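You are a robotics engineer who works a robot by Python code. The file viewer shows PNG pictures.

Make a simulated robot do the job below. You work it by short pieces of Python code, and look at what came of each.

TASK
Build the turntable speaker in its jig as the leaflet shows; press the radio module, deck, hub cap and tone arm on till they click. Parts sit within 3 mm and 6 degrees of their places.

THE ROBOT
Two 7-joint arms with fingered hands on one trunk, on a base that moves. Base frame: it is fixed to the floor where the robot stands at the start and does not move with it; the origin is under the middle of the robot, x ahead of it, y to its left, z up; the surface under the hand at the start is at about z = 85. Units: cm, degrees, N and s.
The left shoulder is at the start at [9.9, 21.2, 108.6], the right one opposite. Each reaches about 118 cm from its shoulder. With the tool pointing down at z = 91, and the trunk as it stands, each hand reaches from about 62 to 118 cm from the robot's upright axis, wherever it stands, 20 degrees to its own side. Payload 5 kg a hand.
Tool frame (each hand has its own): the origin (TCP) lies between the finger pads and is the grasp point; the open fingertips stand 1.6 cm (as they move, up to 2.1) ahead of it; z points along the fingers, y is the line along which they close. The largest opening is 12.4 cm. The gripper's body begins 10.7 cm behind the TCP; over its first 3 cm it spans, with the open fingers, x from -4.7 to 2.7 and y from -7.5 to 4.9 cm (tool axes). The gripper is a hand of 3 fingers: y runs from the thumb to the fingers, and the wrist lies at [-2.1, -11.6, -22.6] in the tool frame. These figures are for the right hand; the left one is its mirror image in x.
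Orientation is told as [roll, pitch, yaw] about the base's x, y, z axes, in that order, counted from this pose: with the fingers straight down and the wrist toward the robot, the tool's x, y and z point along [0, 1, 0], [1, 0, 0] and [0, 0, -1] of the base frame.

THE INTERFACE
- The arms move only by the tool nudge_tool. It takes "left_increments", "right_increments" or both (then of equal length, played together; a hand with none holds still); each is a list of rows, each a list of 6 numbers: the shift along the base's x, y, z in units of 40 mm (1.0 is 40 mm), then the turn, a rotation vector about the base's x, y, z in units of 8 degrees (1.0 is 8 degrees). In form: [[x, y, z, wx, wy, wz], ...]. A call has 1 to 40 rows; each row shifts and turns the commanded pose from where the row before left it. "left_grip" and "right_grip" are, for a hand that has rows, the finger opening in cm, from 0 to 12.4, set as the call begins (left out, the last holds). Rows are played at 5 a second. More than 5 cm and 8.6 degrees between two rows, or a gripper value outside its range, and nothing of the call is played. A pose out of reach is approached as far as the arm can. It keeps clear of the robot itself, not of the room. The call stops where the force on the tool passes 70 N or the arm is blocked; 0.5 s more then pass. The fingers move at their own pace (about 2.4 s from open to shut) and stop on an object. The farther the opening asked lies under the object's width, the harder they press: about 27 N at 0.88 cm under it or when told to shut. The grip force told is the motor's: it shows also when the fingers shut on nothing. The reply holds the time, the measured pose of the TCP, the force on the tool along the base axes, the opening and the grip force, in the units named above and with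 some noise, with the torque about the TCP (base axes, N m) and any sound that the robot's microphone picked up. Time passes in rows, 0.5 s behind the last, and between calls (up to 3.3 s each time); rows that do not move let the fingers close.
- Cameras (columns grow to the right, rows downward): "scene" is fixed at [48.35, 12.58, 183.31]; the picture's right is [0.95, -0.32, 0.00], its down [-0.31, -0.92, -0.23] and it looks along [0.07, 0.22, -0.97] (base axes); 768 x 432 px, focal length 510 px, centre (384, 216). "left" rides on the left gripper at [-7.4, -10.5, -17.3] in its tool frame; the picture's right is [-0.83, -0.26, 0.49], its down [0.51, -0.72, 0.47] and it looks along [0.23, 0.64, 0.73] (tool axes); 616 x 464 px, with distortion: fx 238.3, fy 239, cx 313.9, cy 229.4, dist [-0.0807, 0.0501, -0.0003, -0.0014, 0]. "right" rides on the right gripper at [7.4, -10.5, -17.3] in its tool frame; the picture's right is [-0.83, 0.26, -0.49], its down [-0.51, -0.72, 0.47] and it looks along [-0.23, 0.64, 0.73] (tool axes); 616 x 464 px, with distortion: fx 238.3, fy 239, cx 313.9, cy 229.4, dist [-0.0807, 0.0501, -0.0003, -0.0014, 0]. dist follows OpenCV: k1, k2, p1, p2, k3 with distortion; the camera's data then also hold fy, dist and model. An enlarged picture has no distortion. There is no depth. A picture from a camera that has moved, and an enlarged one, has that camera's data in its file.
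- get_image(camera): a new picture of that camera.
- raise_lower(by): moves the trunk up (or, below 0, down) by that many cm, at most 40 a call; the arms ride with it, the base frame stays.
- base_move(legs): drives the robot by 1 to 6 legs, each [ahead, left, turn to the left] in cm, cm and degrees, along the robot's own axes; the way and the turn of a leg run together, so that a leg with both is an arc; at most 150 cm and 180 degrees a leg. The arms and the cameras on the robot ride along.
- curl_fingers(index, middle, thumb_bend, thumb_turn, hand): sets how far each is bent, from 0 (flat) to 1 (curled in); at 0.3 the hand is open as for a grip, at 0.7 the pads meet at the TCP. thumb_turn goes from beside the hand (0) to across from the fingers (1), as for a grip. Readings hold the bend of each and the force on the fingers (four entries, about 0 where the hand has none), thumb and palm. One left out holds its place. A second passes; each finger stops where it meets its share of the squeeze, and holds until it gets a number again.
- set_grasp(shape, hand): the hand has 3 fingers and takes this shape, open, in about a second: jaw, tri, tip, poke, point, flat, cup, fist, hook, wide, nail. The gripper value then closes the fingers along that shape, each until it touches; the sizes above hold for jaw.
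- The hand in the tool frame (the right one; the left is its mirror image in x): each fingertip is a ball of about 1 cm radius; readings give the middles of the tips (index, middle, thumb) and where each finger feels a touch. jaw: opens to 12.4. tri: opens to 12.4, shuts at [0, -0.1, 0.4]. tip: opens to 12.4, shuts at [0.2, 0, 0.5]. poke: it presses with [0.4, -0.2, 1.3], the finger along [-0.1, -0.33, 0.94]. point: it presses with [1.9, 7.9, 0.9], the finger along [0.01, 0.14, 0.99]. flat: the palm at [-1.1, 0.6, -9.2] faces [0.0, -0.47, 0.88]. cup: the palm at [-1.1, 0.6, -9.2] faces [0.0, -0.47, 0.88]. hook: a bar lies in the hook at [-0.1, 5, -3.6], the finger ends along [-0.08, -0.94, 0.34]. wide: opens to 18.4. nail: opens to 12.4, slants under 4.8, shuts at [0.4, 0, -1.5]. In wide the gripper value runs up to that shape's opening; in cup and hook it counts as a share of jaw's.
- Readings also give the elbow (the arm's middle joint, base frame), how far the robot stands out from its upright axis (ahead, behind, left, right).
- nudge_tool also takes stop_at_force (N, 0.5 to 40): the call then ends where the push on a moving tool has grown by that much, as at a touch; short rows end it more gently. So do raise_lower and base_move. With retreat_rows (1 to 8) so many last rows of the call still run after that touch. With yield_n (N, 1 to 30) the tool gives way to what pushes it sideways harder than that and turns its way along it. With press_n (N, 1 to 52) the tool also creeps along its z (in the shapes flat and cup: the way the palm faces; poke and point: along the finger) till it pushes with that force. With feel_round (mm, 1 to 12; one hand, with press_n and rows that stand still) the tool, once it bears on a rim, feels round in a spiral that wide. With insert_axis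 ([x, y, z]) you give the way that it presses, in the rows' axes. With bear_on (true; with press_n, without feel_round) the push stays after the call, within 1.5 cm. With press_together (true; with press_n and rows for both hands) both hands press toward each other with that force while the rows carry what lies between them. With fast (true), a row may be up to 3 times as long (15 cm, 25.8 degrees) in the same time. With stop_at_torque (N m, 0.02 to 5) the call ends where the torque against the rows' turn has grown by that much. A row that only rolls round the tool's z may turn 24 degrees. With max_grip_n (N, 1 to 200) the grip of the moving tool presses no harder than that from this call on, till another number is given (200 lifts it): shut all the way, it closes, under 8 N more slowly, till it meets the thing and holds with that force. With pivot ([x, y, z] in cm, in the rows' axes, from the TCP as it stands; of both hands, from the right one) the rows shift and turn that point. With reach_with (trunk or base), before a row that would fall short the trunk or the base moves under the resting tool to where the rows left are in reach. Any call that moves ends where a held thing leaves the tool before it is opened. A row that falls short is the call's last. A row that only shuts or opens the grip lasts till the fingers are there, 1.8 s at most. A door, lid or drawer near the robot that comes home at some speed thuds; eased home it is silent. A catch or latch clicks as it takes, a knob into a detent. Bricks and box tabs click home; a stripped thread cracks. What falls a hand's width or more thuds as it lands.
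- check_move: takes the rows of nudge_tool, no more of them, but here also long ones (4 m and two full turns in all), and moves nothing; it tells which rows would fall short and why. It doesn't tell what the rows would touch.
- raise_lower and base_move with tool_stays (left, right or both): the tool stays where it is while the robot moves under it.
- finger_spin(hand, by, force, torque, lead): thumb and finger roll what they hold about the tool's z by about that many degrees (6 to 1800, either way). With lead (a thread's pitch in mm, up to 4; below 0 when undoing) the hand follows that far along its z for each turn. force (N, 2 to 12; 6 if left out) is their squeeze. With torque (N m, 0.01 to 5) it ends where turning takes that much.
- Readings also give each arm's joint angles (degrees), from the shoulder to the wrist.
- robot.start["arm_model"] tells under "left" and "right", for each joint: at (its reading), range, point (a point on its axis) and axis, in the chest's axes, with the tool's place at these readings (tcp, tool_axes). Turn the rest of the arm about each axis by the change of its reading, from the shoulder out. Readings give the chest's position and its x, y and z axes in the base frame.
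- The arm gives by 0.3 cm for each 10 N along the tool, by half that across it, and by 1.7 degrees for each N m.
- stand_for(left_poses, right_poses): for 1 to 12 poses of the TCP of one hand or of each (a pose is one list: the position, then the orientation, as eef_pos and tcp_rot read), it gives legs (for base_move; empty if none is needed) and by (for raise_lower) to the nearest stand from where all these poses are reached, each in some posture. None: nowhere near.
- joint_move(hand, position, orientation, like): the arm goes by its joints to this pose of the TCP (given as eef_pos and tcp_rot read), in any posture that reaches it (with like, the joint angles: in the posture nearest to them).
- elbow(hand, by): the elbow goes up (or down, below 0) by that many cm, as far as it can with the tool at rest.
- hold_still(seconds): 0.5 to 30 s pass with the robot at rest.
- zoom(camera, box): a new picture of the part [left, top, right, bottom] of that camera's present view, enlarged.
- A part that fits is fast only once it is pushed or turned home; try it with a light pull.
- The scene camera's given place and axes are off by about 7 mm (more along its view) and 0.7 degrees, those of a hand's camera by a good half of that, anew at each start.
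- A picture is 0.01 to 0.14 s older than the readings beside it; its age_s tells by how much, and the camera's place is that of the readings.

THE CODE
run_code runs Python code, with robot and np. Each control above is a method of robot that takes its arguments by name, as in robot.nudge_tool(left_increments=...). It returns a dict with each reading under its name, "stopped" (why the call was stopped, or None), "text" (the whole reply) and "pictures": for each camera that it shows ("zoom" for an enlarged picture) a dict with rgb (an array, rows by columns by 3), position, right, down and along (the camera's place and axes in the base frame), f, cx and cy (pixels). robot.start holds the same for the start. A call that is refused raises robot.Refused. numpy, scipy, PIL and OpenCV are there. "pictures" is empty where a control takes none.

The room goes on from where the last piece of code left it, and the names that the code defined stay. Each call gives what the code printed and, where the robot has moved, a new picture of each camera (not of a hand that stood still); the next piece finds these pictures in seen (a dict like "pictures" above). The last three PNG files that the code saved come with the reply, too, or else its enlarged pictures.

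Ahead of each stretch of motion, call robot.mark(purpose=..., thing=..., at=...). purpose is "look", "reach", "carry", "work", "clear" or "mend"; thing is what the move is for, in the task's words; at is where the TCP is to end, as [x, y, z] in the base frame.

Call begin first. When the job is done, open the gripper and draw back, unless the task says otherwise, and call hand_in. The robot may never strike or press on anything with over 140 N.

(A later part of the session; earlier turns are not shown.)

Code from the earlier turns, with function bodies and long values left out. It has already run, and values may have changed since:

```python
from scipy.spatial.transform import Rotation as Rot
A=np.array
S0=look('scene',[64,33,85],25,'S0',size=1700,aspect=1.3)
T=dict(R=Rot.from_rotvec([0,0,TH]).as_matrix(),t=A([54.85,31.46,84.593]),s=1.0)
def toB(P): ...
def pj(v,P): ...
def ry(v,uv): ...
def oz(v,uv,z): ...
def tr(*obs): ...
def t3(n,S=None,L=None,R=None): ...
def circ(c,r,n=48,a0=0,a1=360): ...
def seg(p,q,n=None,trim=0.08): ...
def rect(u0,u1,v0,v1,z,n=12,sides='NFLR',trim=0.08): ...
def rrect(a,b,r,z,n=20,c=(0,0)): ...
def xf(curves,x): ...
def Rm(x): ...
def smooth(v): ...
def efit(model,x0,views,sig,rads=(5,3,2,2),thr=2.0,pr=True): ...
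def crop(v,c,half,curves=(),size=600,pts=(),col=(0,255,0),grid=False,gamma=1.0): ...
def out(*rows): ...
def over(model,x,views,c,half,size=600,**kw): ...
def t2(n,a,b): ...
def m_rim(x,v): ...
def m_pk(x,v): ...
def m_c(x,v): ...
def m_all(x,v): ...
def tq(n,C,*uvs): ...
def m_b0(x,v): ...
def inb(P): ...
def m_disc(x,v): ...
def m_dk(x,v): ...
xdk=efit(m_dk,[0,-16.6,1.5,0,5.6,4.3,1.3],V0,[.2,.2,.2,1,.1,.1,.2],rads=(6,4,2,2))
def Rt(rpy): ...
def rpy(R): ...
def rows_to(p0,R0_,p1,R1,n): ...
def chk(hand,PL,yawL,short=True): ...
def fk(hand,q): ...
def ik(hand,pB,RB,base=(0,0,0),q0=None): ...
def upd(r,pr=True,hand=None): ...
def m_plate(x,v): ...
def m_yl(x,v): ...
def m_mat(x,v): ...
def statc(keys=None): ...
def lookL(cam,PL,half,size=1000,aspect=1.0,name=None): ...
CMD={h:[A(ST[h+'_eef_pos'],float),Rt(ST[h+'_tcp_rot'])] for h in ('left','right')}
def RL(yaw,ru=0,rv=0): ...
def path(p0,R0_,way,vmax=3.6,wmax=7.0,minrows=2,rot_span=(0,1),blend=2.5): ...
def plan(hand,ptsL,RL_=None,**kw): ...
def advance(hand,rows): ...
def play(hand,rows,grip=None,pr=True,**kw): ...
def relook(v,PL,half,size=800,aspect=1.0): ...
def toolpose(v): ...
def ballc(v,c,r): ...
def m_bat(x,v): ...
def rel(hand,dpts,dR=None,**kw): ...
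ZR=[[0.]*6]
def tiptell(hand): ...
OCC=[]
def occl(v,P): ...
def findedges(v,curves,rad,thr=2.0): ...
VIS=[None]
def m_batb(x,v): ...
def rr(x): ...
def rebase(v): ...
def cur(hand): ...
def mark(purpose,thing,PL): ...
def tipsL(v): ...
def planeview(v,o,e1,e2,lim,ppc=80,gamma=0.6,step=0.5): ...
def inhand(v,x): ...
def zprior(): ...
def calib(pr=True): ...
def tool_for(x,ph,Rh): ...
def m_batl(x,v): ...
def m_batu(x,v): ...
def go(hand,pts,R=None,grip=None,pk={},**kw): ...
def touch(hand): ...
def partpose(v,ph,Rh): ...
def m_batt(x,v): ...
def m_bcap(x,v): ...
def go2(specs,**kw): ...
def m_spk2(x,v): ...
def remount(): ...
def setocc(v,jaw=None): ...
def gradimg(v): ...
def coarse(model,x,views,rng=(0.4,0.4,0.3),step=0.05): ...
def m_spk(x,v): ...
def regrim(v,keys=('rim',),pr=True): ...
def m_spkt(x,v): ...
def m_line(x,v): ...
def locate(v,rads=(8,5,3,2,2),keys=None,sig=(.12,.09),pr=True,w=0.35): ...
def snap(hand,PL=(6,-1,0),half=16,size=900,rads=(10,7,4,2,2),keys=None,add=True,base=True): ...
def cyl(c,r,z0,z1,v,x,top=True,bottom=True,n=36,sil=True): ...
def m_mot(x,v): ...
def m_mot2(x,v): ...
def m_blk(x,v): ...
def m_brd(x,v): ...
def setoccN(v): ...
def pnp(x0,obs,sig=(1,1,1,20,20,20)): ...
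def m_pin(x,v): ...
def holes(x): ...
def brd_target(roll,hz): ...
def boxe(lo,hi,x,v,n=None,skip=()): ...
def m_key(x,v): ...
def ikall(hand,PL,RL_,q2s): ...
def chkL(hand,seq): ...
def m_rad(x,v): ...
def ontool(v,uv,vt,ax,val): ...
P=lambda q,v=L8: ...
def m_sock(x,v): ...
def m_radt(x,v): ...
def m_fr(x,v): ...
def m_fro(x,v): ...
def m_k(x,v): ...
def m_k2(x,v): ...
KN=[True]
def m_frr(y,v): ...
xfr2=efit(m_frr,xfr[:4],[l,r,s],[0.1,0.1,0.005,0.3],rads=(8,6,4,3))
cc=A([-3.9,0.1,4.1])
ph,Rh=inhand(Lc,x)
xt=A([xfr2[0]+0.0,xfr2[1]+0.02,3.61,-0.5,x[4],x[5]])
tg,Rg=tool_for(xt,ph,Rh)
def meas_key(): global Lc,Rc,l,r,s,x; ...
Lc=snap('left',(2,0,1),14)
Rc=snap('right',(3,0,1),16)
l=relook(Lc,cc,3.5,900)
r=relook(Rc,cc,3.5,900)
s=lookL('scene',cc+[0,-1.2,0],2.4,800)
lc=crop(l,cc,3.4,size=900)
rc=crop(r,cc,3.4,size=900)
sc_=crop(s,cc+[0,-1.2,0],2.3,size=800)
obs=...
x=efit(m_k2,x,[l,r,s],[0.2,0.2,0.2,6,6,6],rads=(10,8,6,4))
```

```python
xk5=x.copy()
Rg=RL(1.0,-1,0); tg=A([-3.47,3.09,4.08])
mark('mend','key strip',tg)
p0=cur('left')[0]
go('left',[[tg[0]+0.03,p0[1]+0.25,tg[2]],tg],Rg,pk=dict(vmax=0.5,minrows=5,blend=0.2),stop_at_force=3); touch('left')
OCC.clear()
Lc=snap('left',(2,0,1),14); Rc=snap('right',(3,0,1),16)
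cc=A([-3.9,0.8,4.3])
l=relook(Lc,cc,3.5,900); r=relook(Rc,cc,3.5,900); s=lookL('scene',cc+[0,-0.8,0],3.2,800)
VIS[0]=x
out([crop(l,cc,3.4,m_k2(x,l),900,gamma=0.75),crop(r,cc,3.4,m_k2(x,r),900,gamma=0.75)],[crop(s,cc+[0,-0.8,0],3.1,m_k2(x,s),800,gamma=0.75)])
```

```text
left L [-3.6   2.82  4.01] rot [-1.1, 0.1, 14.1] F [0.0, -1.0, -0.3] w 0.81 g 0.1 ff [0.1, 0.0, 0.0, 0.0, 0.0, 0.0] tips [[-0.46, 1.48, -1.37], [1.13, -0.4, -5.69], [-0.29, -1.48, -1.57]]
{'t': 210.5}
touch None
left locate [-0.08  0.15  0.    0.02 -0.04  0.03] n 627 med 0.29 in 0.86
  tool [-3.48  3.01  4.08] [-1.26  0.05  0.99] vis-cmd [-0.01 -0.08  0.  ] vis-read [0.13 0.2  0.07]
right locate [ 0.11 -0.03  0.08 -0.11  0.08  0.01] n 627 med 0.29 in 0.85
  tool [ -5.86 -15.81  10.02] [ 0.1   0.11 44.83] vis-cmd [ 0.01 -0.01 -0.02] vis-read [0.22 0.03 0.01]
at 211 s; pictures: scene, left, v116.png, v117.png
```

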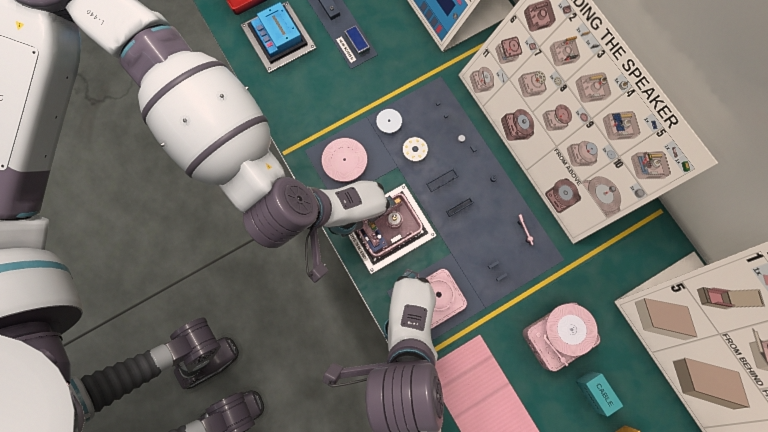

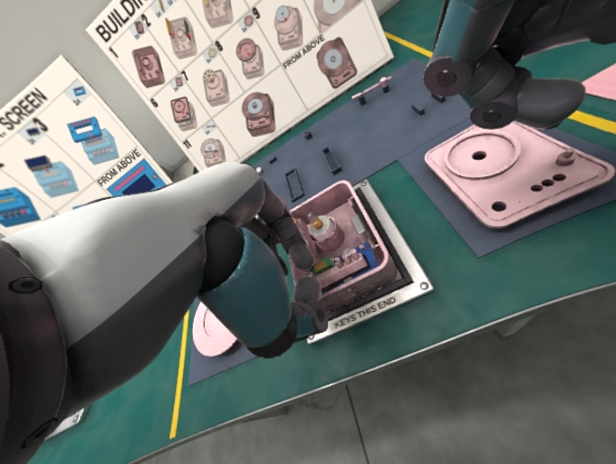

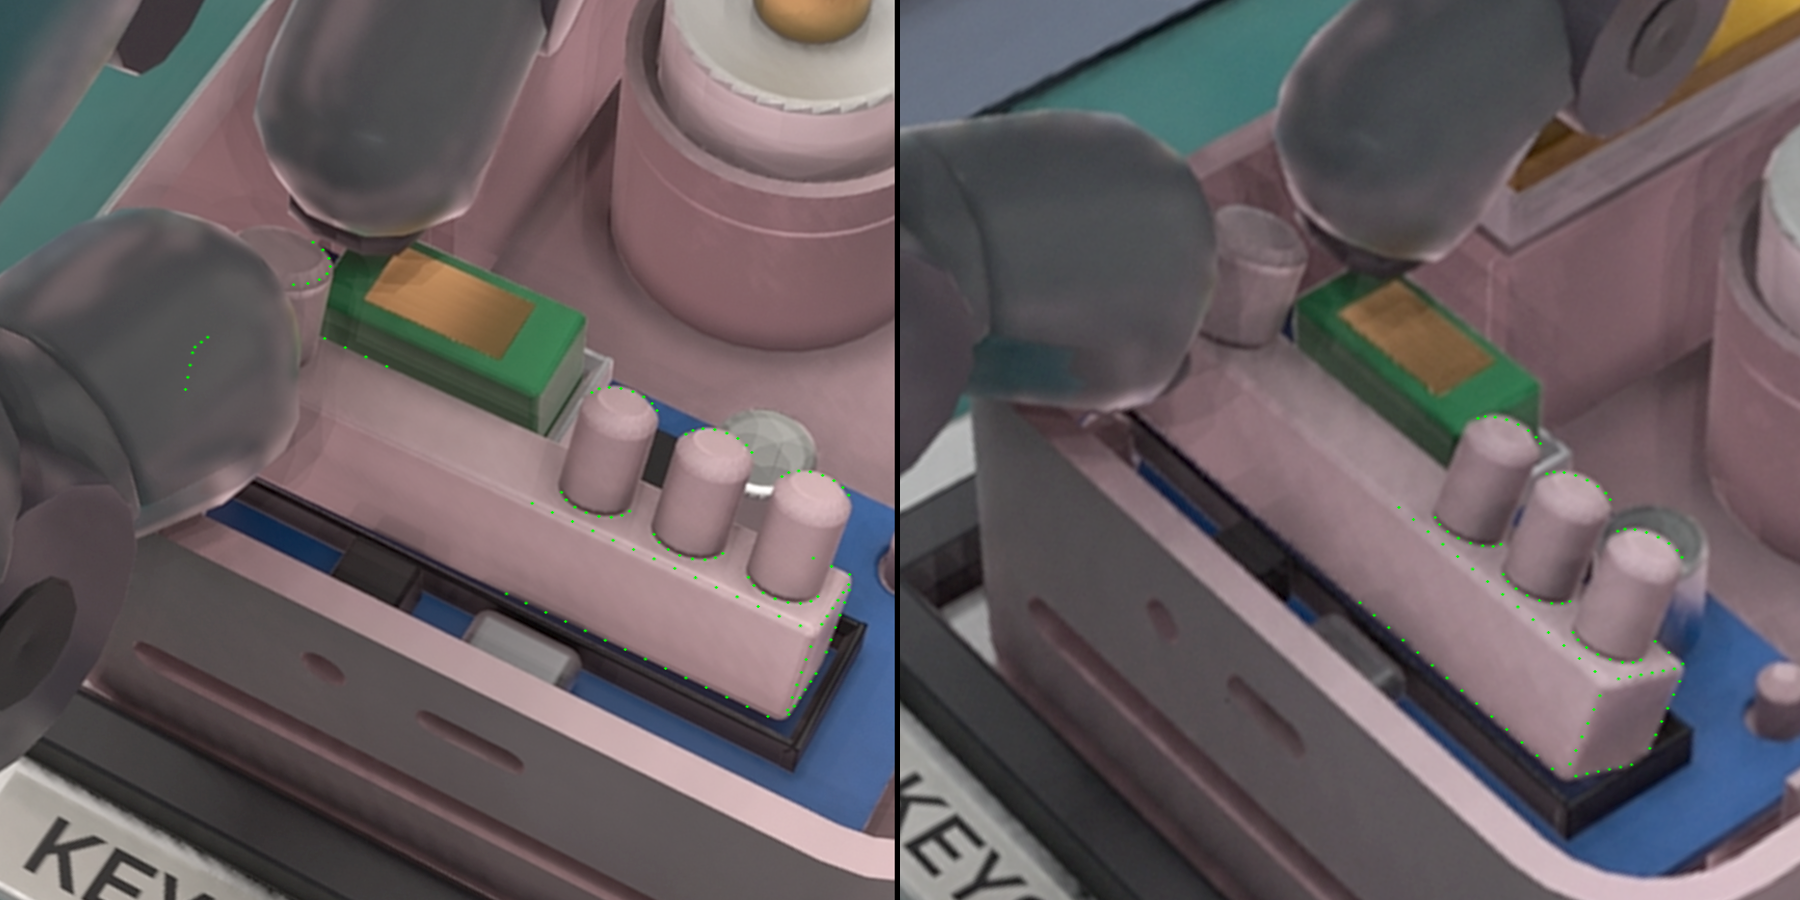

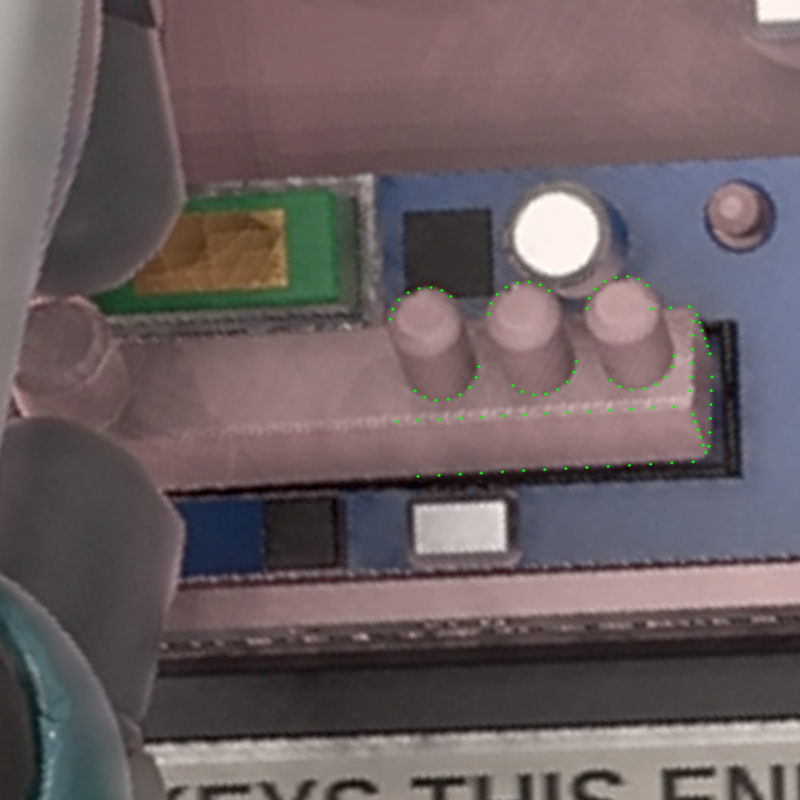

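```python
play('left',ZR*5,grip=0,max_grip_n=3); touch('left')
def meas_key2(x0,rng=(0.3,0.15,0.3)):
    global l,r,s,x,Lc,Rc
    OCC.clear(); KN[0]=False
    Lc=snap('left',(2,0,1),14); Rc=snap('right',(3,0,1),16)
    l=relook(Lc,cc,3.5,900); r=relook(Rc,cc,3.5,900); s=lookL('scene',cc+[0,-0.8,0],3.2,800)
    best=None
    for x0_ in x0:
        x=A(x0_,float); VIS[0]=x
        x=coarse(m_k3,x,[l,r,s],rng,0.04); VIS[0]=x
        x=efit(m_k3,x,[l,r,s],[0.2,0.2,0.2,6,6,10],rads=(16,12,8,6,4),pr=False); VIS[0]=x
        sc=0
        for v in (l,r,s):
            e=findedges(v,m_k3(x,v),3,2.0); q=pj(v,np.vstack(m_k3(x,v))); sc+=(e[2]&(abs(((q-e[0])*e[1]).sum(1))<1.5)).sum()
        print(x.round(3),sc)
        if best is None or sc>best[0]: best=(sc,x.copy())
    x=best[1]; VIS[0]=x
    print(xf([A([[-0.445,-2.62,0],[0.445,-2.62,0],[-0.445,2.62,0],[0.445,2.62,0],[0,2.28,1.6]])],x)[0].round(2))
    out([crop(l,cc,3.4,m_k3(x,l),900,gamma=0.75),crop(r,cc,3.4,m_k3(x,r),900,gamma=0.75)],[crop(s,cc+[0,-0.8,0],3.1,m_k3(x,s),800,gamma=0.75)])
def m_k3(x,v): return m_k2(x,v)+xf([seg([-0.445,-0.2,0.925],[-0.445,1.3,0.925],10,0.05),seg([0.445,0.0,0.925],[0.445,1.6,0.925],10,0.05),seg([-0.445,-0.2,0.07],[-0.445,1.2,0.07],10,0.05)],x)
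meas_key2([[-4.08,0.32,3.4,0.5,0,26],[-4.06,0.32,3.45,0.5,0,16],[-4.05,0.32,3.5,0.5,0,6],[-3.96,0.32,3.25,0,0,0]])
```

```text
left L [-3.6   2.8   4.06] rot [-1.1, 0.1, 14.1] F [-0.3, 0.2, 1.6] w 0.18 g 2.8 ff [3.3, 0.0, 0.0, 0.0, 3.0, 0.0] tips [[-0.62, 1.07, -1.45], [1.23, -0.44, -6.37], [-0.29, -1.21, -1.6]]
{'t': 211.9}
touch [[-0.34, 0.36, -0.64], None, [-0.31, -0.5, -0.66]]
left locate [ 0.07  0.25  0.1   0.06  0.06 -0.03] n 627 med 0.26 in 0.86
  tool [-3.47  3.    4.14] [-1.24  0.05  1.02] vis-cmd [ 0.01 -0.01  0.06] vis-read [0.13 0.2  0.08]
right locate [ 0.11 -0.03  0.09 -0.12  0.09  0.01] n 631 med 0.3 in 0.86
  tool [ -5.87 -15.8   10.03] [ 0.09  0.13 44.83] vis-cmd [-0.01  0.01  0.02] vis-read [0.21 0.03 0.03]
[-4.13   0.316  3.414  0.916 -0.585 20.947] 277
[-4.128  0.315  3.41   0.941 -0.7   20.725] 267
[-4.081  0.3    3.502  1.668  0.867  5.578] 152
[-4.099  0.289  3.621  1.766  0.814 -1.018] 120
[[-4.5  -2.31  3.58]
 [-3.67 -2.3   3.27]
 [-4.59  2.93  3.56]
 [-3.76  2.94  3.24]
 [-3.6   2.61  4.9 ]]
at 212 s; pictures: scene, left, v118.png, v119.png
```

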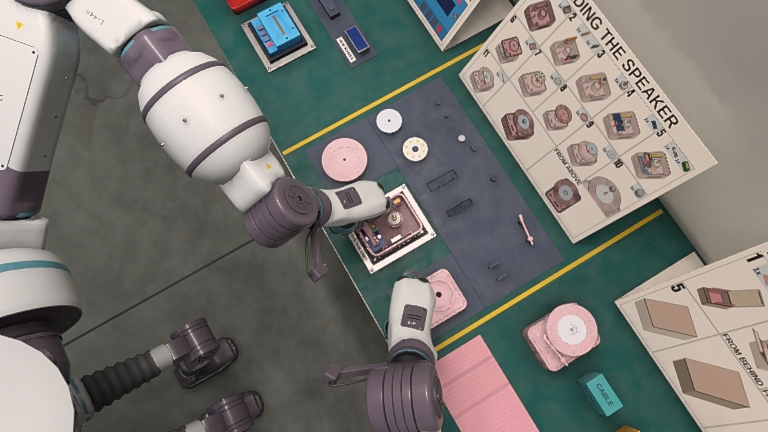

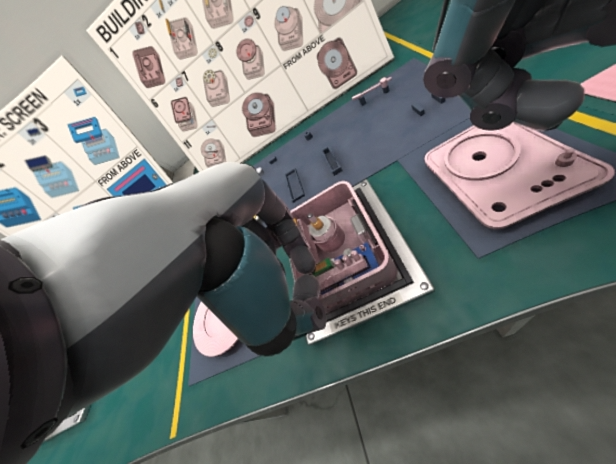

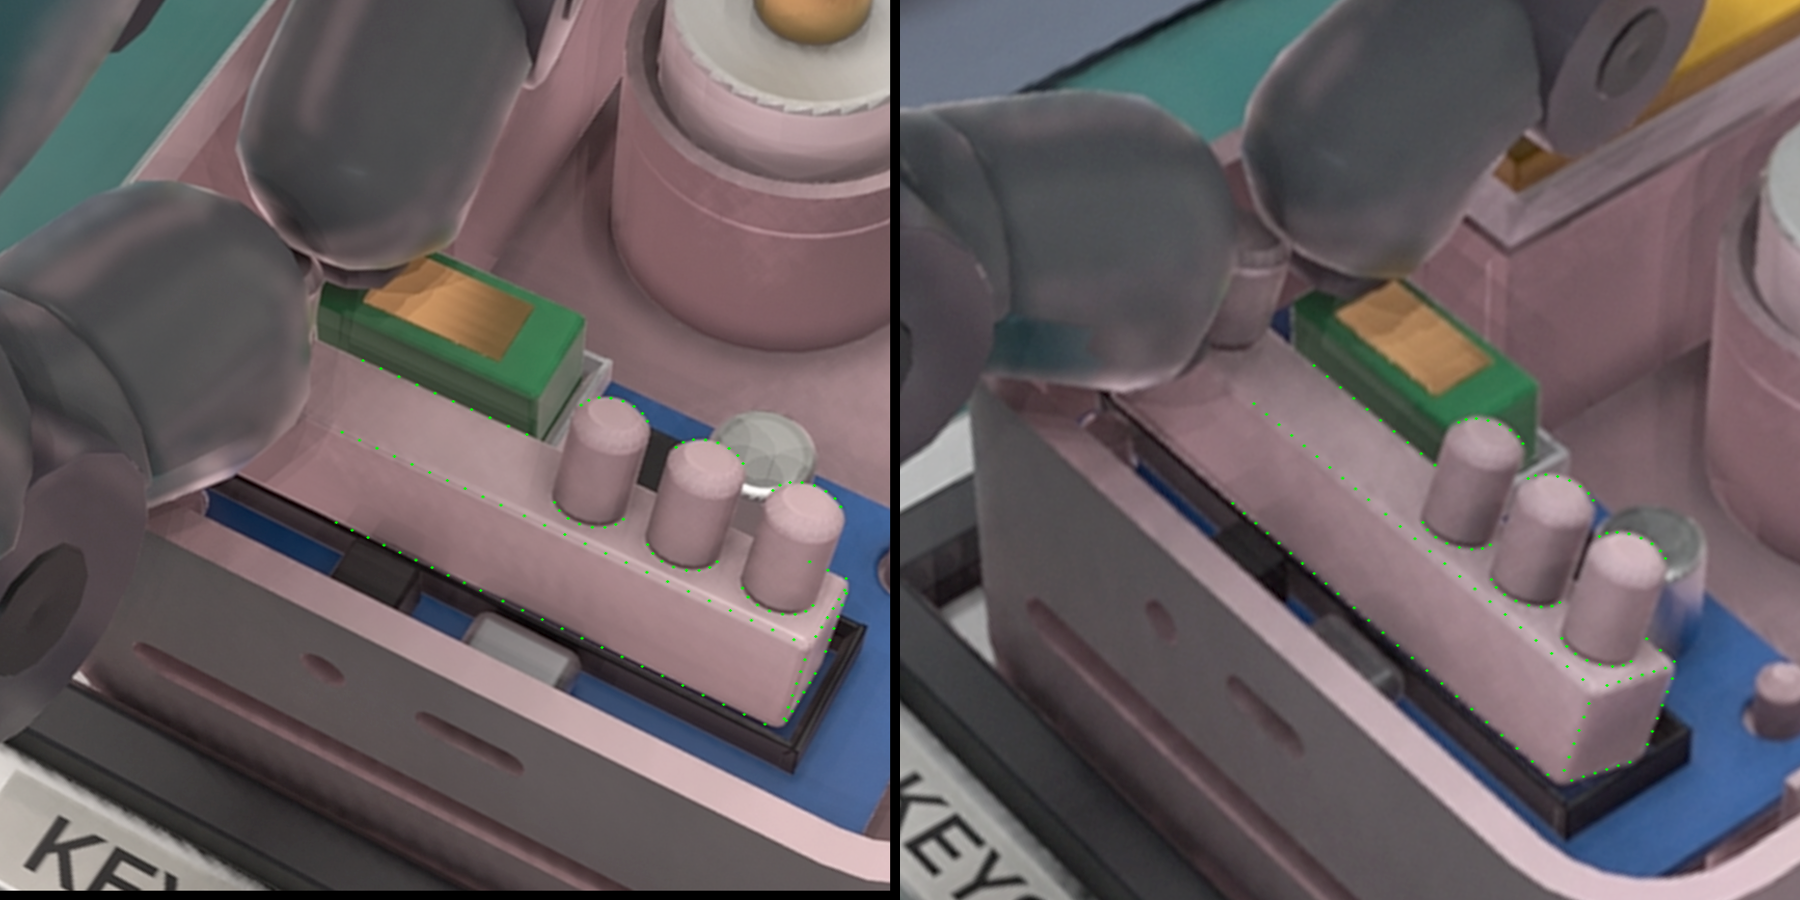

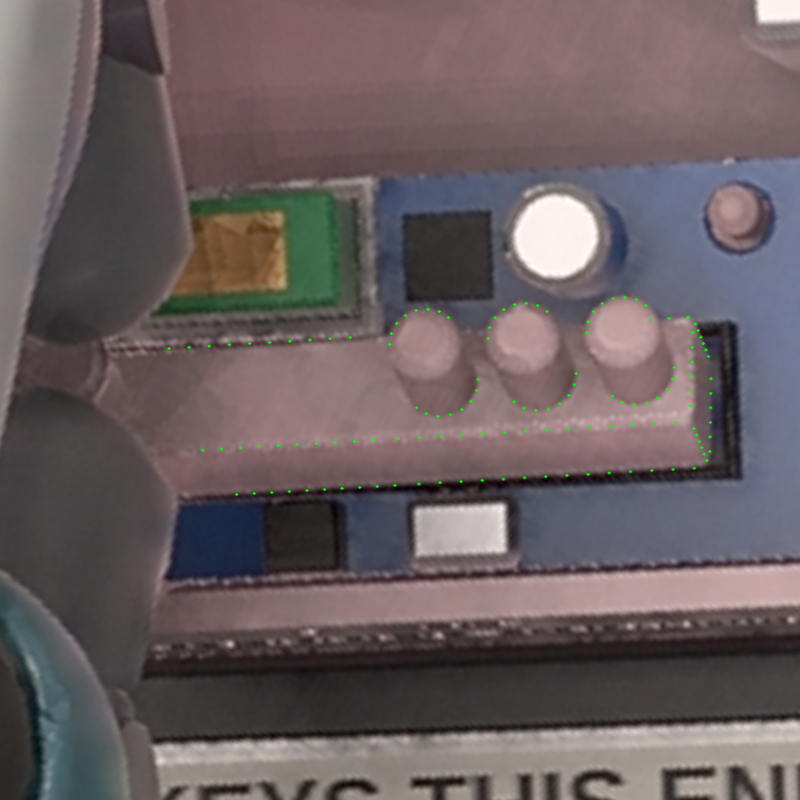

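```python
ph,Rh=inhand(Lc,x)
xm=A([-4.00,0.315,3.62,0.3,-0.6,7]); xt=A([-3.975,0.315,3.45,0.2,-0.6,5])
tm,Rm_=tool_for(xm,ph,Rh); tg,Rg=tool_for(xt,ph,Rh); print(Lc['tp'],tm,tg,rpy(Rg))
mark('mend','key strip',tg)
p0=cur('left')[0]
# rows along the part's own path
seq=[np.r_[x[:2],x[2]+0.16,x[3:]],np.r_[(x[:2]+xm[:2])/2,3.62,(x[3:]+xm[3:])/2],xm,(xm+xt)/2,xt]
rows=[]; pc,Rc_=CMD['left']
for q in seq:
    t_,R_=tool_for(q,ph,Rh); n_=2 if np.degrees(np.linalg.norm(Rot.from_matrix(T['R']@R_@Rc_.T).as_rotvec()))>4 else 1
    rows+=rows_to(pc,Rc_,toB(t_),T['R']@R_,n_); pc,Rc_=toB(t_),T['R']@R_
print(robot.check_move(left_increments=rows)['text'][:60])
play('left',rows,stop_at_force=4); touch('left')
meas_key2([[-3.975,0.315,3.4,0.2,0,5],[-4.05,0.32,3.42,0.5,0,14],[-3.96,0.32,3.3,0,3,0]])
```

```text
[-3.469  3.001  4.142] [-3.508  2.997  4.481] [-3.51   2.997  4.328] [ -1.618 -15.903   0.452]
every row is in reach
left fingertips at the last pose, as n
left L [-3.57  2.97  4.38] rot [-1.3, -15.9, 13.4] F [-0.7, -0.8, 0.1] w 0.17 g 2.5 ff [2.5, 0.1, 0.2, 0.1, 3.0, 0.0] tips [[-0.59, 0.98, -1.43], [1.23, -0.44, -6.37], [-0.31, -1.21, -1.64]]
{'t': 213.8}
touch [[-0.53, 0.37, -0.59], None, [-0.5, -0.46, -0.67]]
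left locate [ 0.01  0.15  0.11 -0.07  0.04  0.03] n 612 med 0.37 in 0.82
  tool [-3.55  3.07  4.36] [ -1.39 -15.96   0.31] vis-cmd [-0.04  0.07  0.03] vis-read [ 0.02  0.1  -0.02]
right locate [ 0.06 -0.01  0.06 -0.13  0.03  0.01] n 643 med 0.36 in 0.85
  tool [ -5.89 -15.76  10.02] [ 0.03  0.09 44.83] vis-cmd [-0.02  0.03 -0.01] vis-read [0.19 0.05 0.01]
[-3.825  0.208  3.288  0.086  1.627 -3.121] 249
[-4.021  0.16   3.488 -0.02   0.465  7.433] 161
[-3.824  0.206  3.291  0.058  1.621 -3.318] 245
[[-4.26 -2.41  3.19]
 [-3.37 -2.41  3.24]
 [-4.28  2.83  3.34]
 [-3.39  2.83  3.39]
 [-3.92  2.44  4.95]]
at 214 s; pictures: scene, left, v120.png, v121.png
```

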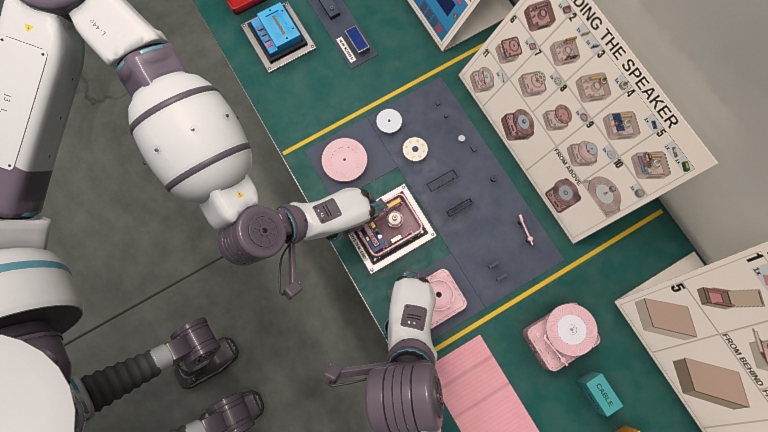

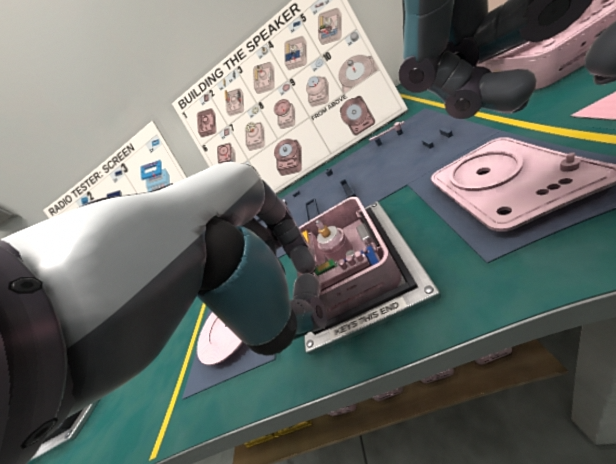

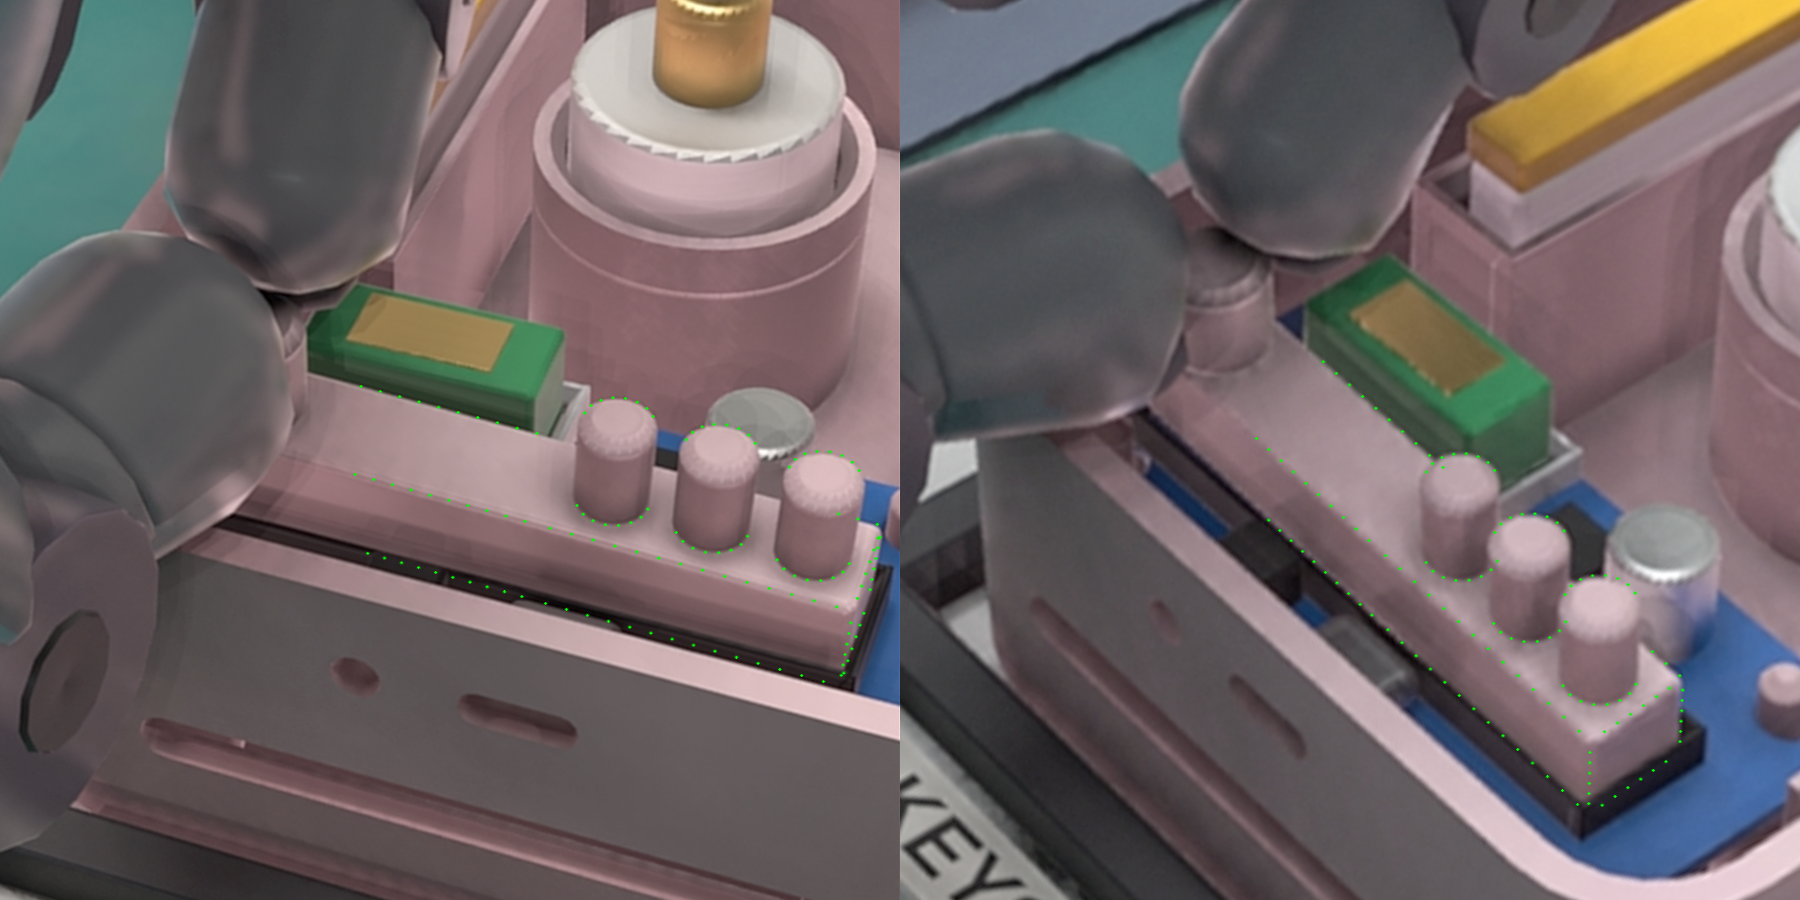

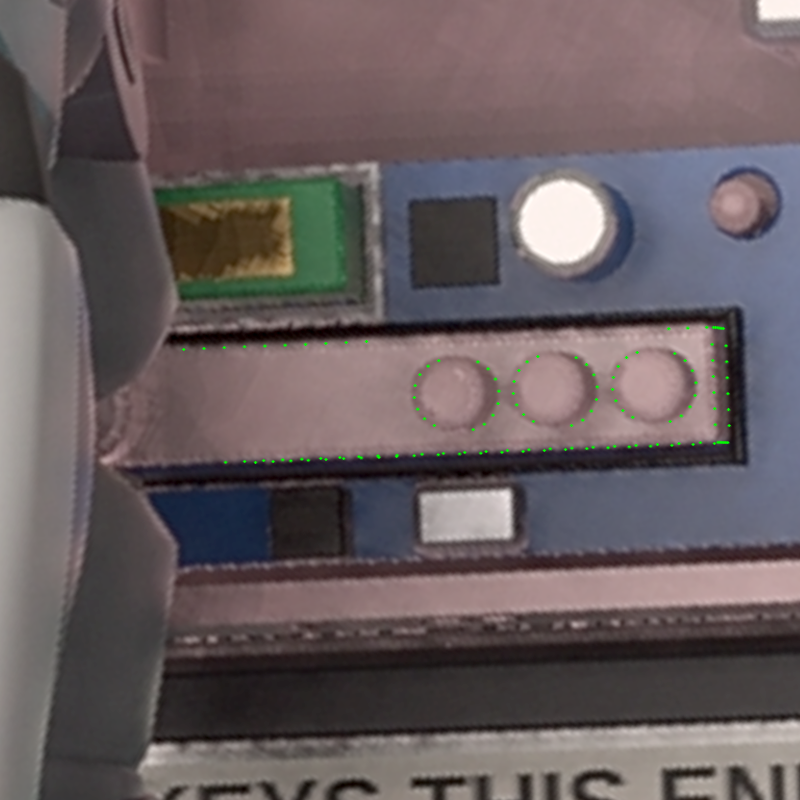

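```python
print(xdk)
dc=A([-3.6,-16.6,1.5]); OCC.clear()
dl=relook(Lc,dc,4.2,1000)
d0=crop(S0,dc,4.2,size=900) if False else None
def m_holes(y,v):
    return [circ([y[0],y[1],y[2]],y[3],30)]+[circ([y[4],y[5]-y[6]*i,y[2]],y[7],24) for i in range(3)]
views=[dl]
for nm in ('L22',):
    pass
y=efit(m_holes,[-3.9,-14.01,1.48,0.52,-3.9,-16.92,0.77,0.36],views,[0.1,0.1,0.005,0.06,0.1,0.1,0.02,0.06],rads=(10,7,4,3))
out([crop(dl,dc,4.1,m_holes(y,dl),1000,gamma=1.0)])
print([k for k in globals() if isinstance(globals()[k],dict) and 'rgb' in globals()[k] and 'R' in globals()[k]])
```

```text
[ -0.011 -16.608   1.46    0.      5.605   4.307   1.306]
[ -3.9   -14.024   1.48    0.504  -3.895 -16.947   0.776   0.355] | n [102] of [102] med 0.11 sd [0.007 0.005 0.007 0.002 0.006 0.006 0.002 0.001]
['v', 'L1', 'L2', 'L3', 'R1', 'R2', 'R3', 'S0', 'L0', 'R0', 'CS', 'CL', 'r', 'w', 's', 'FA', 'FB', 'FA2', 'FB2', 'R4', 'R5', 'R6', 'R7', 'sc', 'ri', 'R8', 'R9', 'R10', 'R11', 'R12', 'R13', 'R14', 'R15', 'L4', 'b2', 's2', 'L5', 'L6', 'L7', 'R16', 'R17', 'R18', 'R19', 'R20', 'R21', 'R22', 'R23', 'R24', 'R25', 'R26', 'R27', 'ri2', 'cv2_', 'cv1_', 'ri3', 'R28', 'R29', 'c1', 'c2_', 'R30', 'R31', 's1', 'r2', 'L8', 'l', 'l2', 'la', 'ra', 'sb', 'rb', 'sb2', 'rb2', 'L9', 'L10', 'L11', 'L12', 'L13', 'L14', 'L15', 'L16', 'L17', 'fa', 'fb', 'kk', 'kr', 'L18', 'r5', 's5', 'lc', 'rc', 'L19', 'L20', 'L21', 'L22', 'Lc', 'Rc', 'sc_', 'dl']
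at 214 s; pictures: v122.png
```

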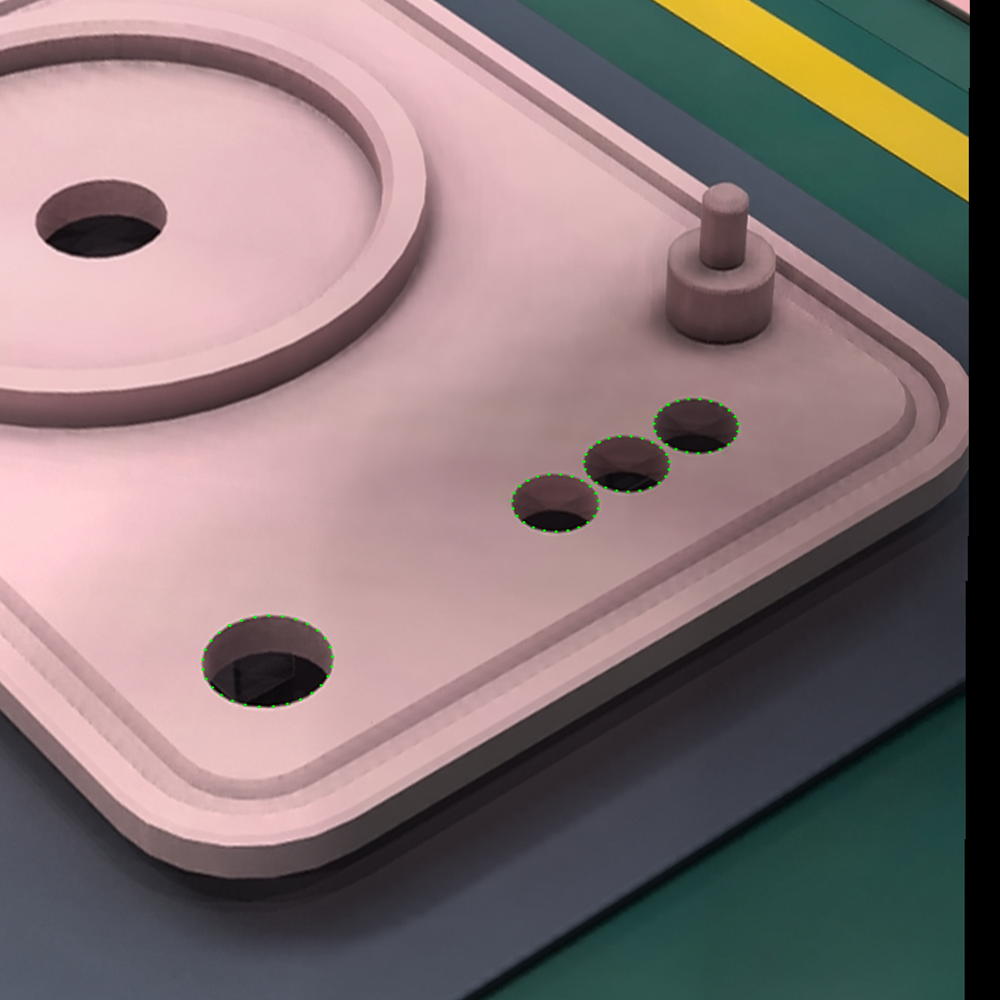

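```python
play('left',rel('left',[[-0.05,0.13,-0.1]],minrows=3),stop_at_force=3); touch('left')
def m_k3(x,v):
    o=m_k2(x,v); o=[q for i,q in enumerate(o) if i not in (1,3)]
    return o+xf([seg([-0.445,-0.2,0.925],[-0.445,1.3,0.925],10,0.05),seg([0.445,0.0,0.925],[0.445,1.6,0.925],10,0.05)],x)
meas_key2([[-3.88,0.32,3.22,0.1,0,-2]],(0.2,0.2,0.1))
```

```text
left L [-3.55  2.95  4.04] rot [-1.3, -15.9, 13.4] F [-1.2, 0.5, 0.7] w 0.17 g 2.9 ff [2.4, 0.0, 0.0, 0.1, 3.1, 0.0] tips [[-0.59, 0.98, -1.43], [1.23, -0.44, -6.37], [-0.31, -1.21, -1.64]]
{'t': 214.6}
touch [[-0.47, 0.37, -0.62], None, [-0.5, -0.42, -0.58]]
left locate [-0.04  0.24  0.15 -0.02 -0.08  0.02] n 606 med 0.4 in 0.84
  tool [-3.54  3.15  4.19] [ -1.4  -15.88   0.28] vis-cmd [ 0.06 -0.04 -0.06] vis-read [0.02 0.21 0.15]
right locate [ 0.07  0.    0.04 -0.15 -0.01 -0.01] n 646 med 0.37 in 0.88
  tool [ -5.89 -15.78  10.  ] [-0.01  0.08 44.81] vis-cmd [ 0.   -0.01 -0.02] vis-read [ 0.2   0.06 -0.01]
[-3.84   0.225  3.215  0.216 -0.15  -2.453] 204
[[-4.28 -2.4   3.2 ]
 [-3.39 -2.39  3.24]
 [-4.29  2.84  3.19]
 [-3.41  2.85  3.23]
 [-3.92  2.51  4.81]]
at 215 s; pictures: scene, v123.png, v124.png
```

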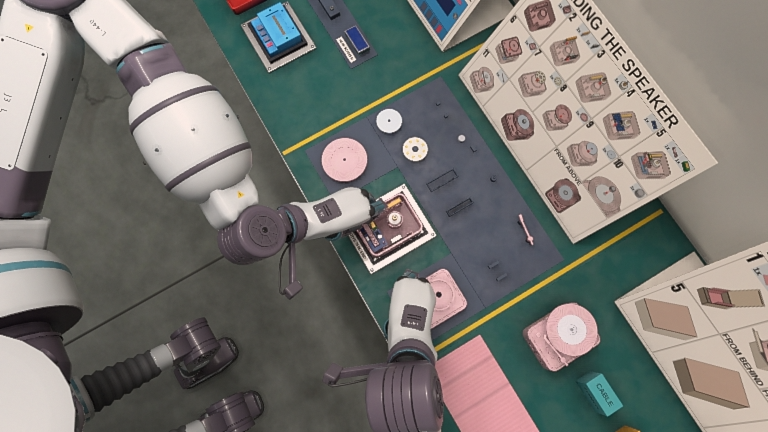

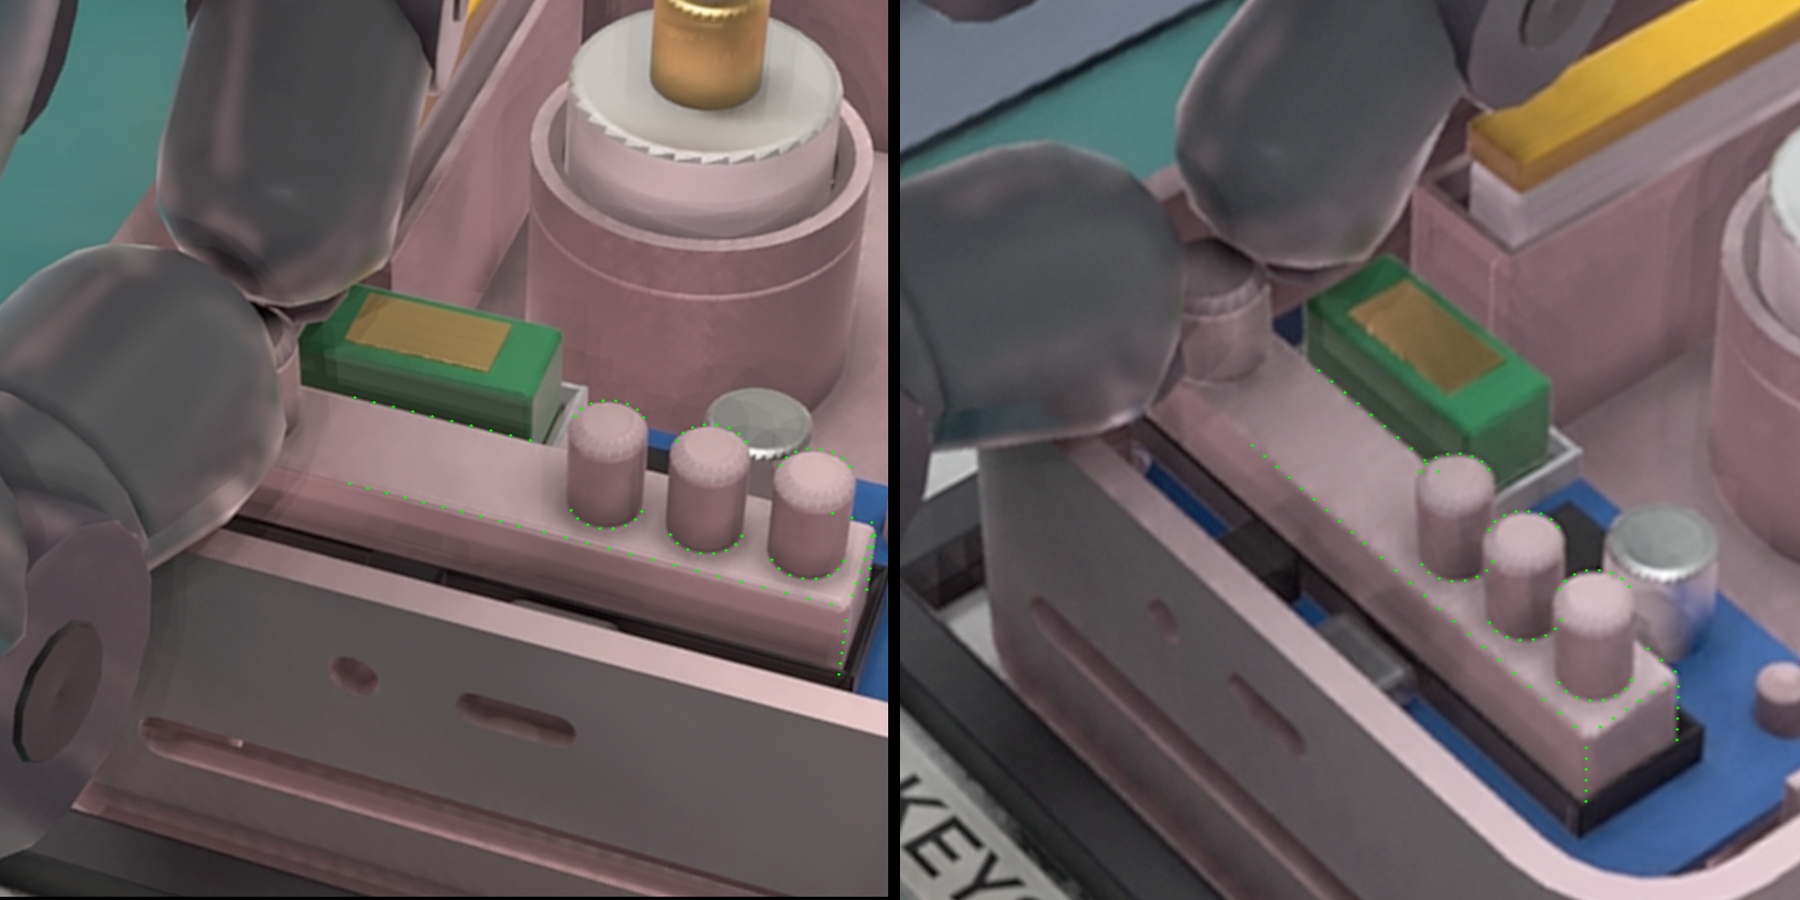

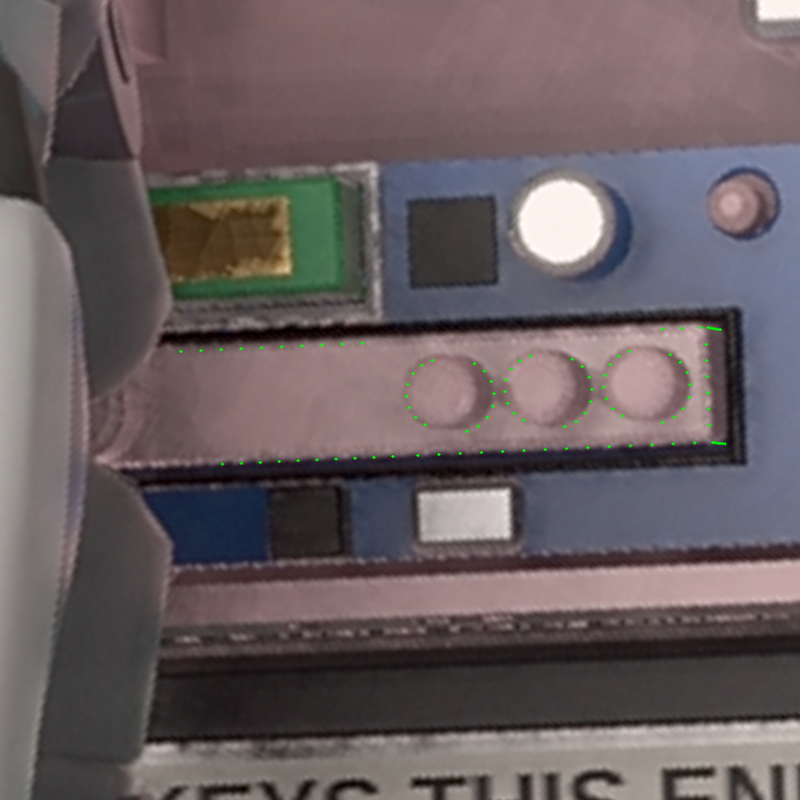

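```python
play('left',rel('left',[[-0.06,0.12,0.05]],dR=[0,2.0,0],minrows=3),stop_at_force=3); touch('left')
meas_key2([[-3.89,0.31,3.22,0.1,0,-1]],(0.2,0.2,0.1))
```

```text
left L [-3.68  3.03  4.11] rot [-1.3, -13.7, 13.3] F [0.3, 1.1, -0.1] w 0.15 g 2.9 ff [2.5, 0.0, 0.0, 0.0, 2.3, 0.0] tips [[-0.54, 1.11, -1.35], [1.23, -0.44, -6.37], [-0.31, -1.21, -1.64]]
{'t': 215.6}
touch [[-0.65, 0.33, -0.58], None, [-0.6, -0.52, -0.67]]
left locate [ 0.04  0.28 -0.1   0.03 -0.18  0.01] n 610 med 0.42 in 0.81
  tool [-3.65  3.26  4.18] [ -1.26 -13.88   0.2 ] vis-cmd [-0.05 -0.01 -0.07] vis-read [0.03 0.23 0.07]
right locate [ 0.08 -0.03  0.04 -0.1   0.03 -0.  ] n 635 med 0.35 in 0.86
  tool [ -5.88 -15.78  10.  ] [ 0.06  0.07 44.82] vis-cmd [ 0.01 -0.   -0.01] vis-read [ 0.2   0.04 -0.01]
[-3.908  0.304  3.217 -0.19  -0.252 -3.086] 189
[[-4.36 -2.31  3.2 ]
 [-3.47 -2.32  3.25]
 [-4.34  2.93  3.18]
 [-3.45  2.92  3.23]
 [-3.99  2.59  4.81]]
at 216 s; pictures: scene, v125.png, v126.png
```

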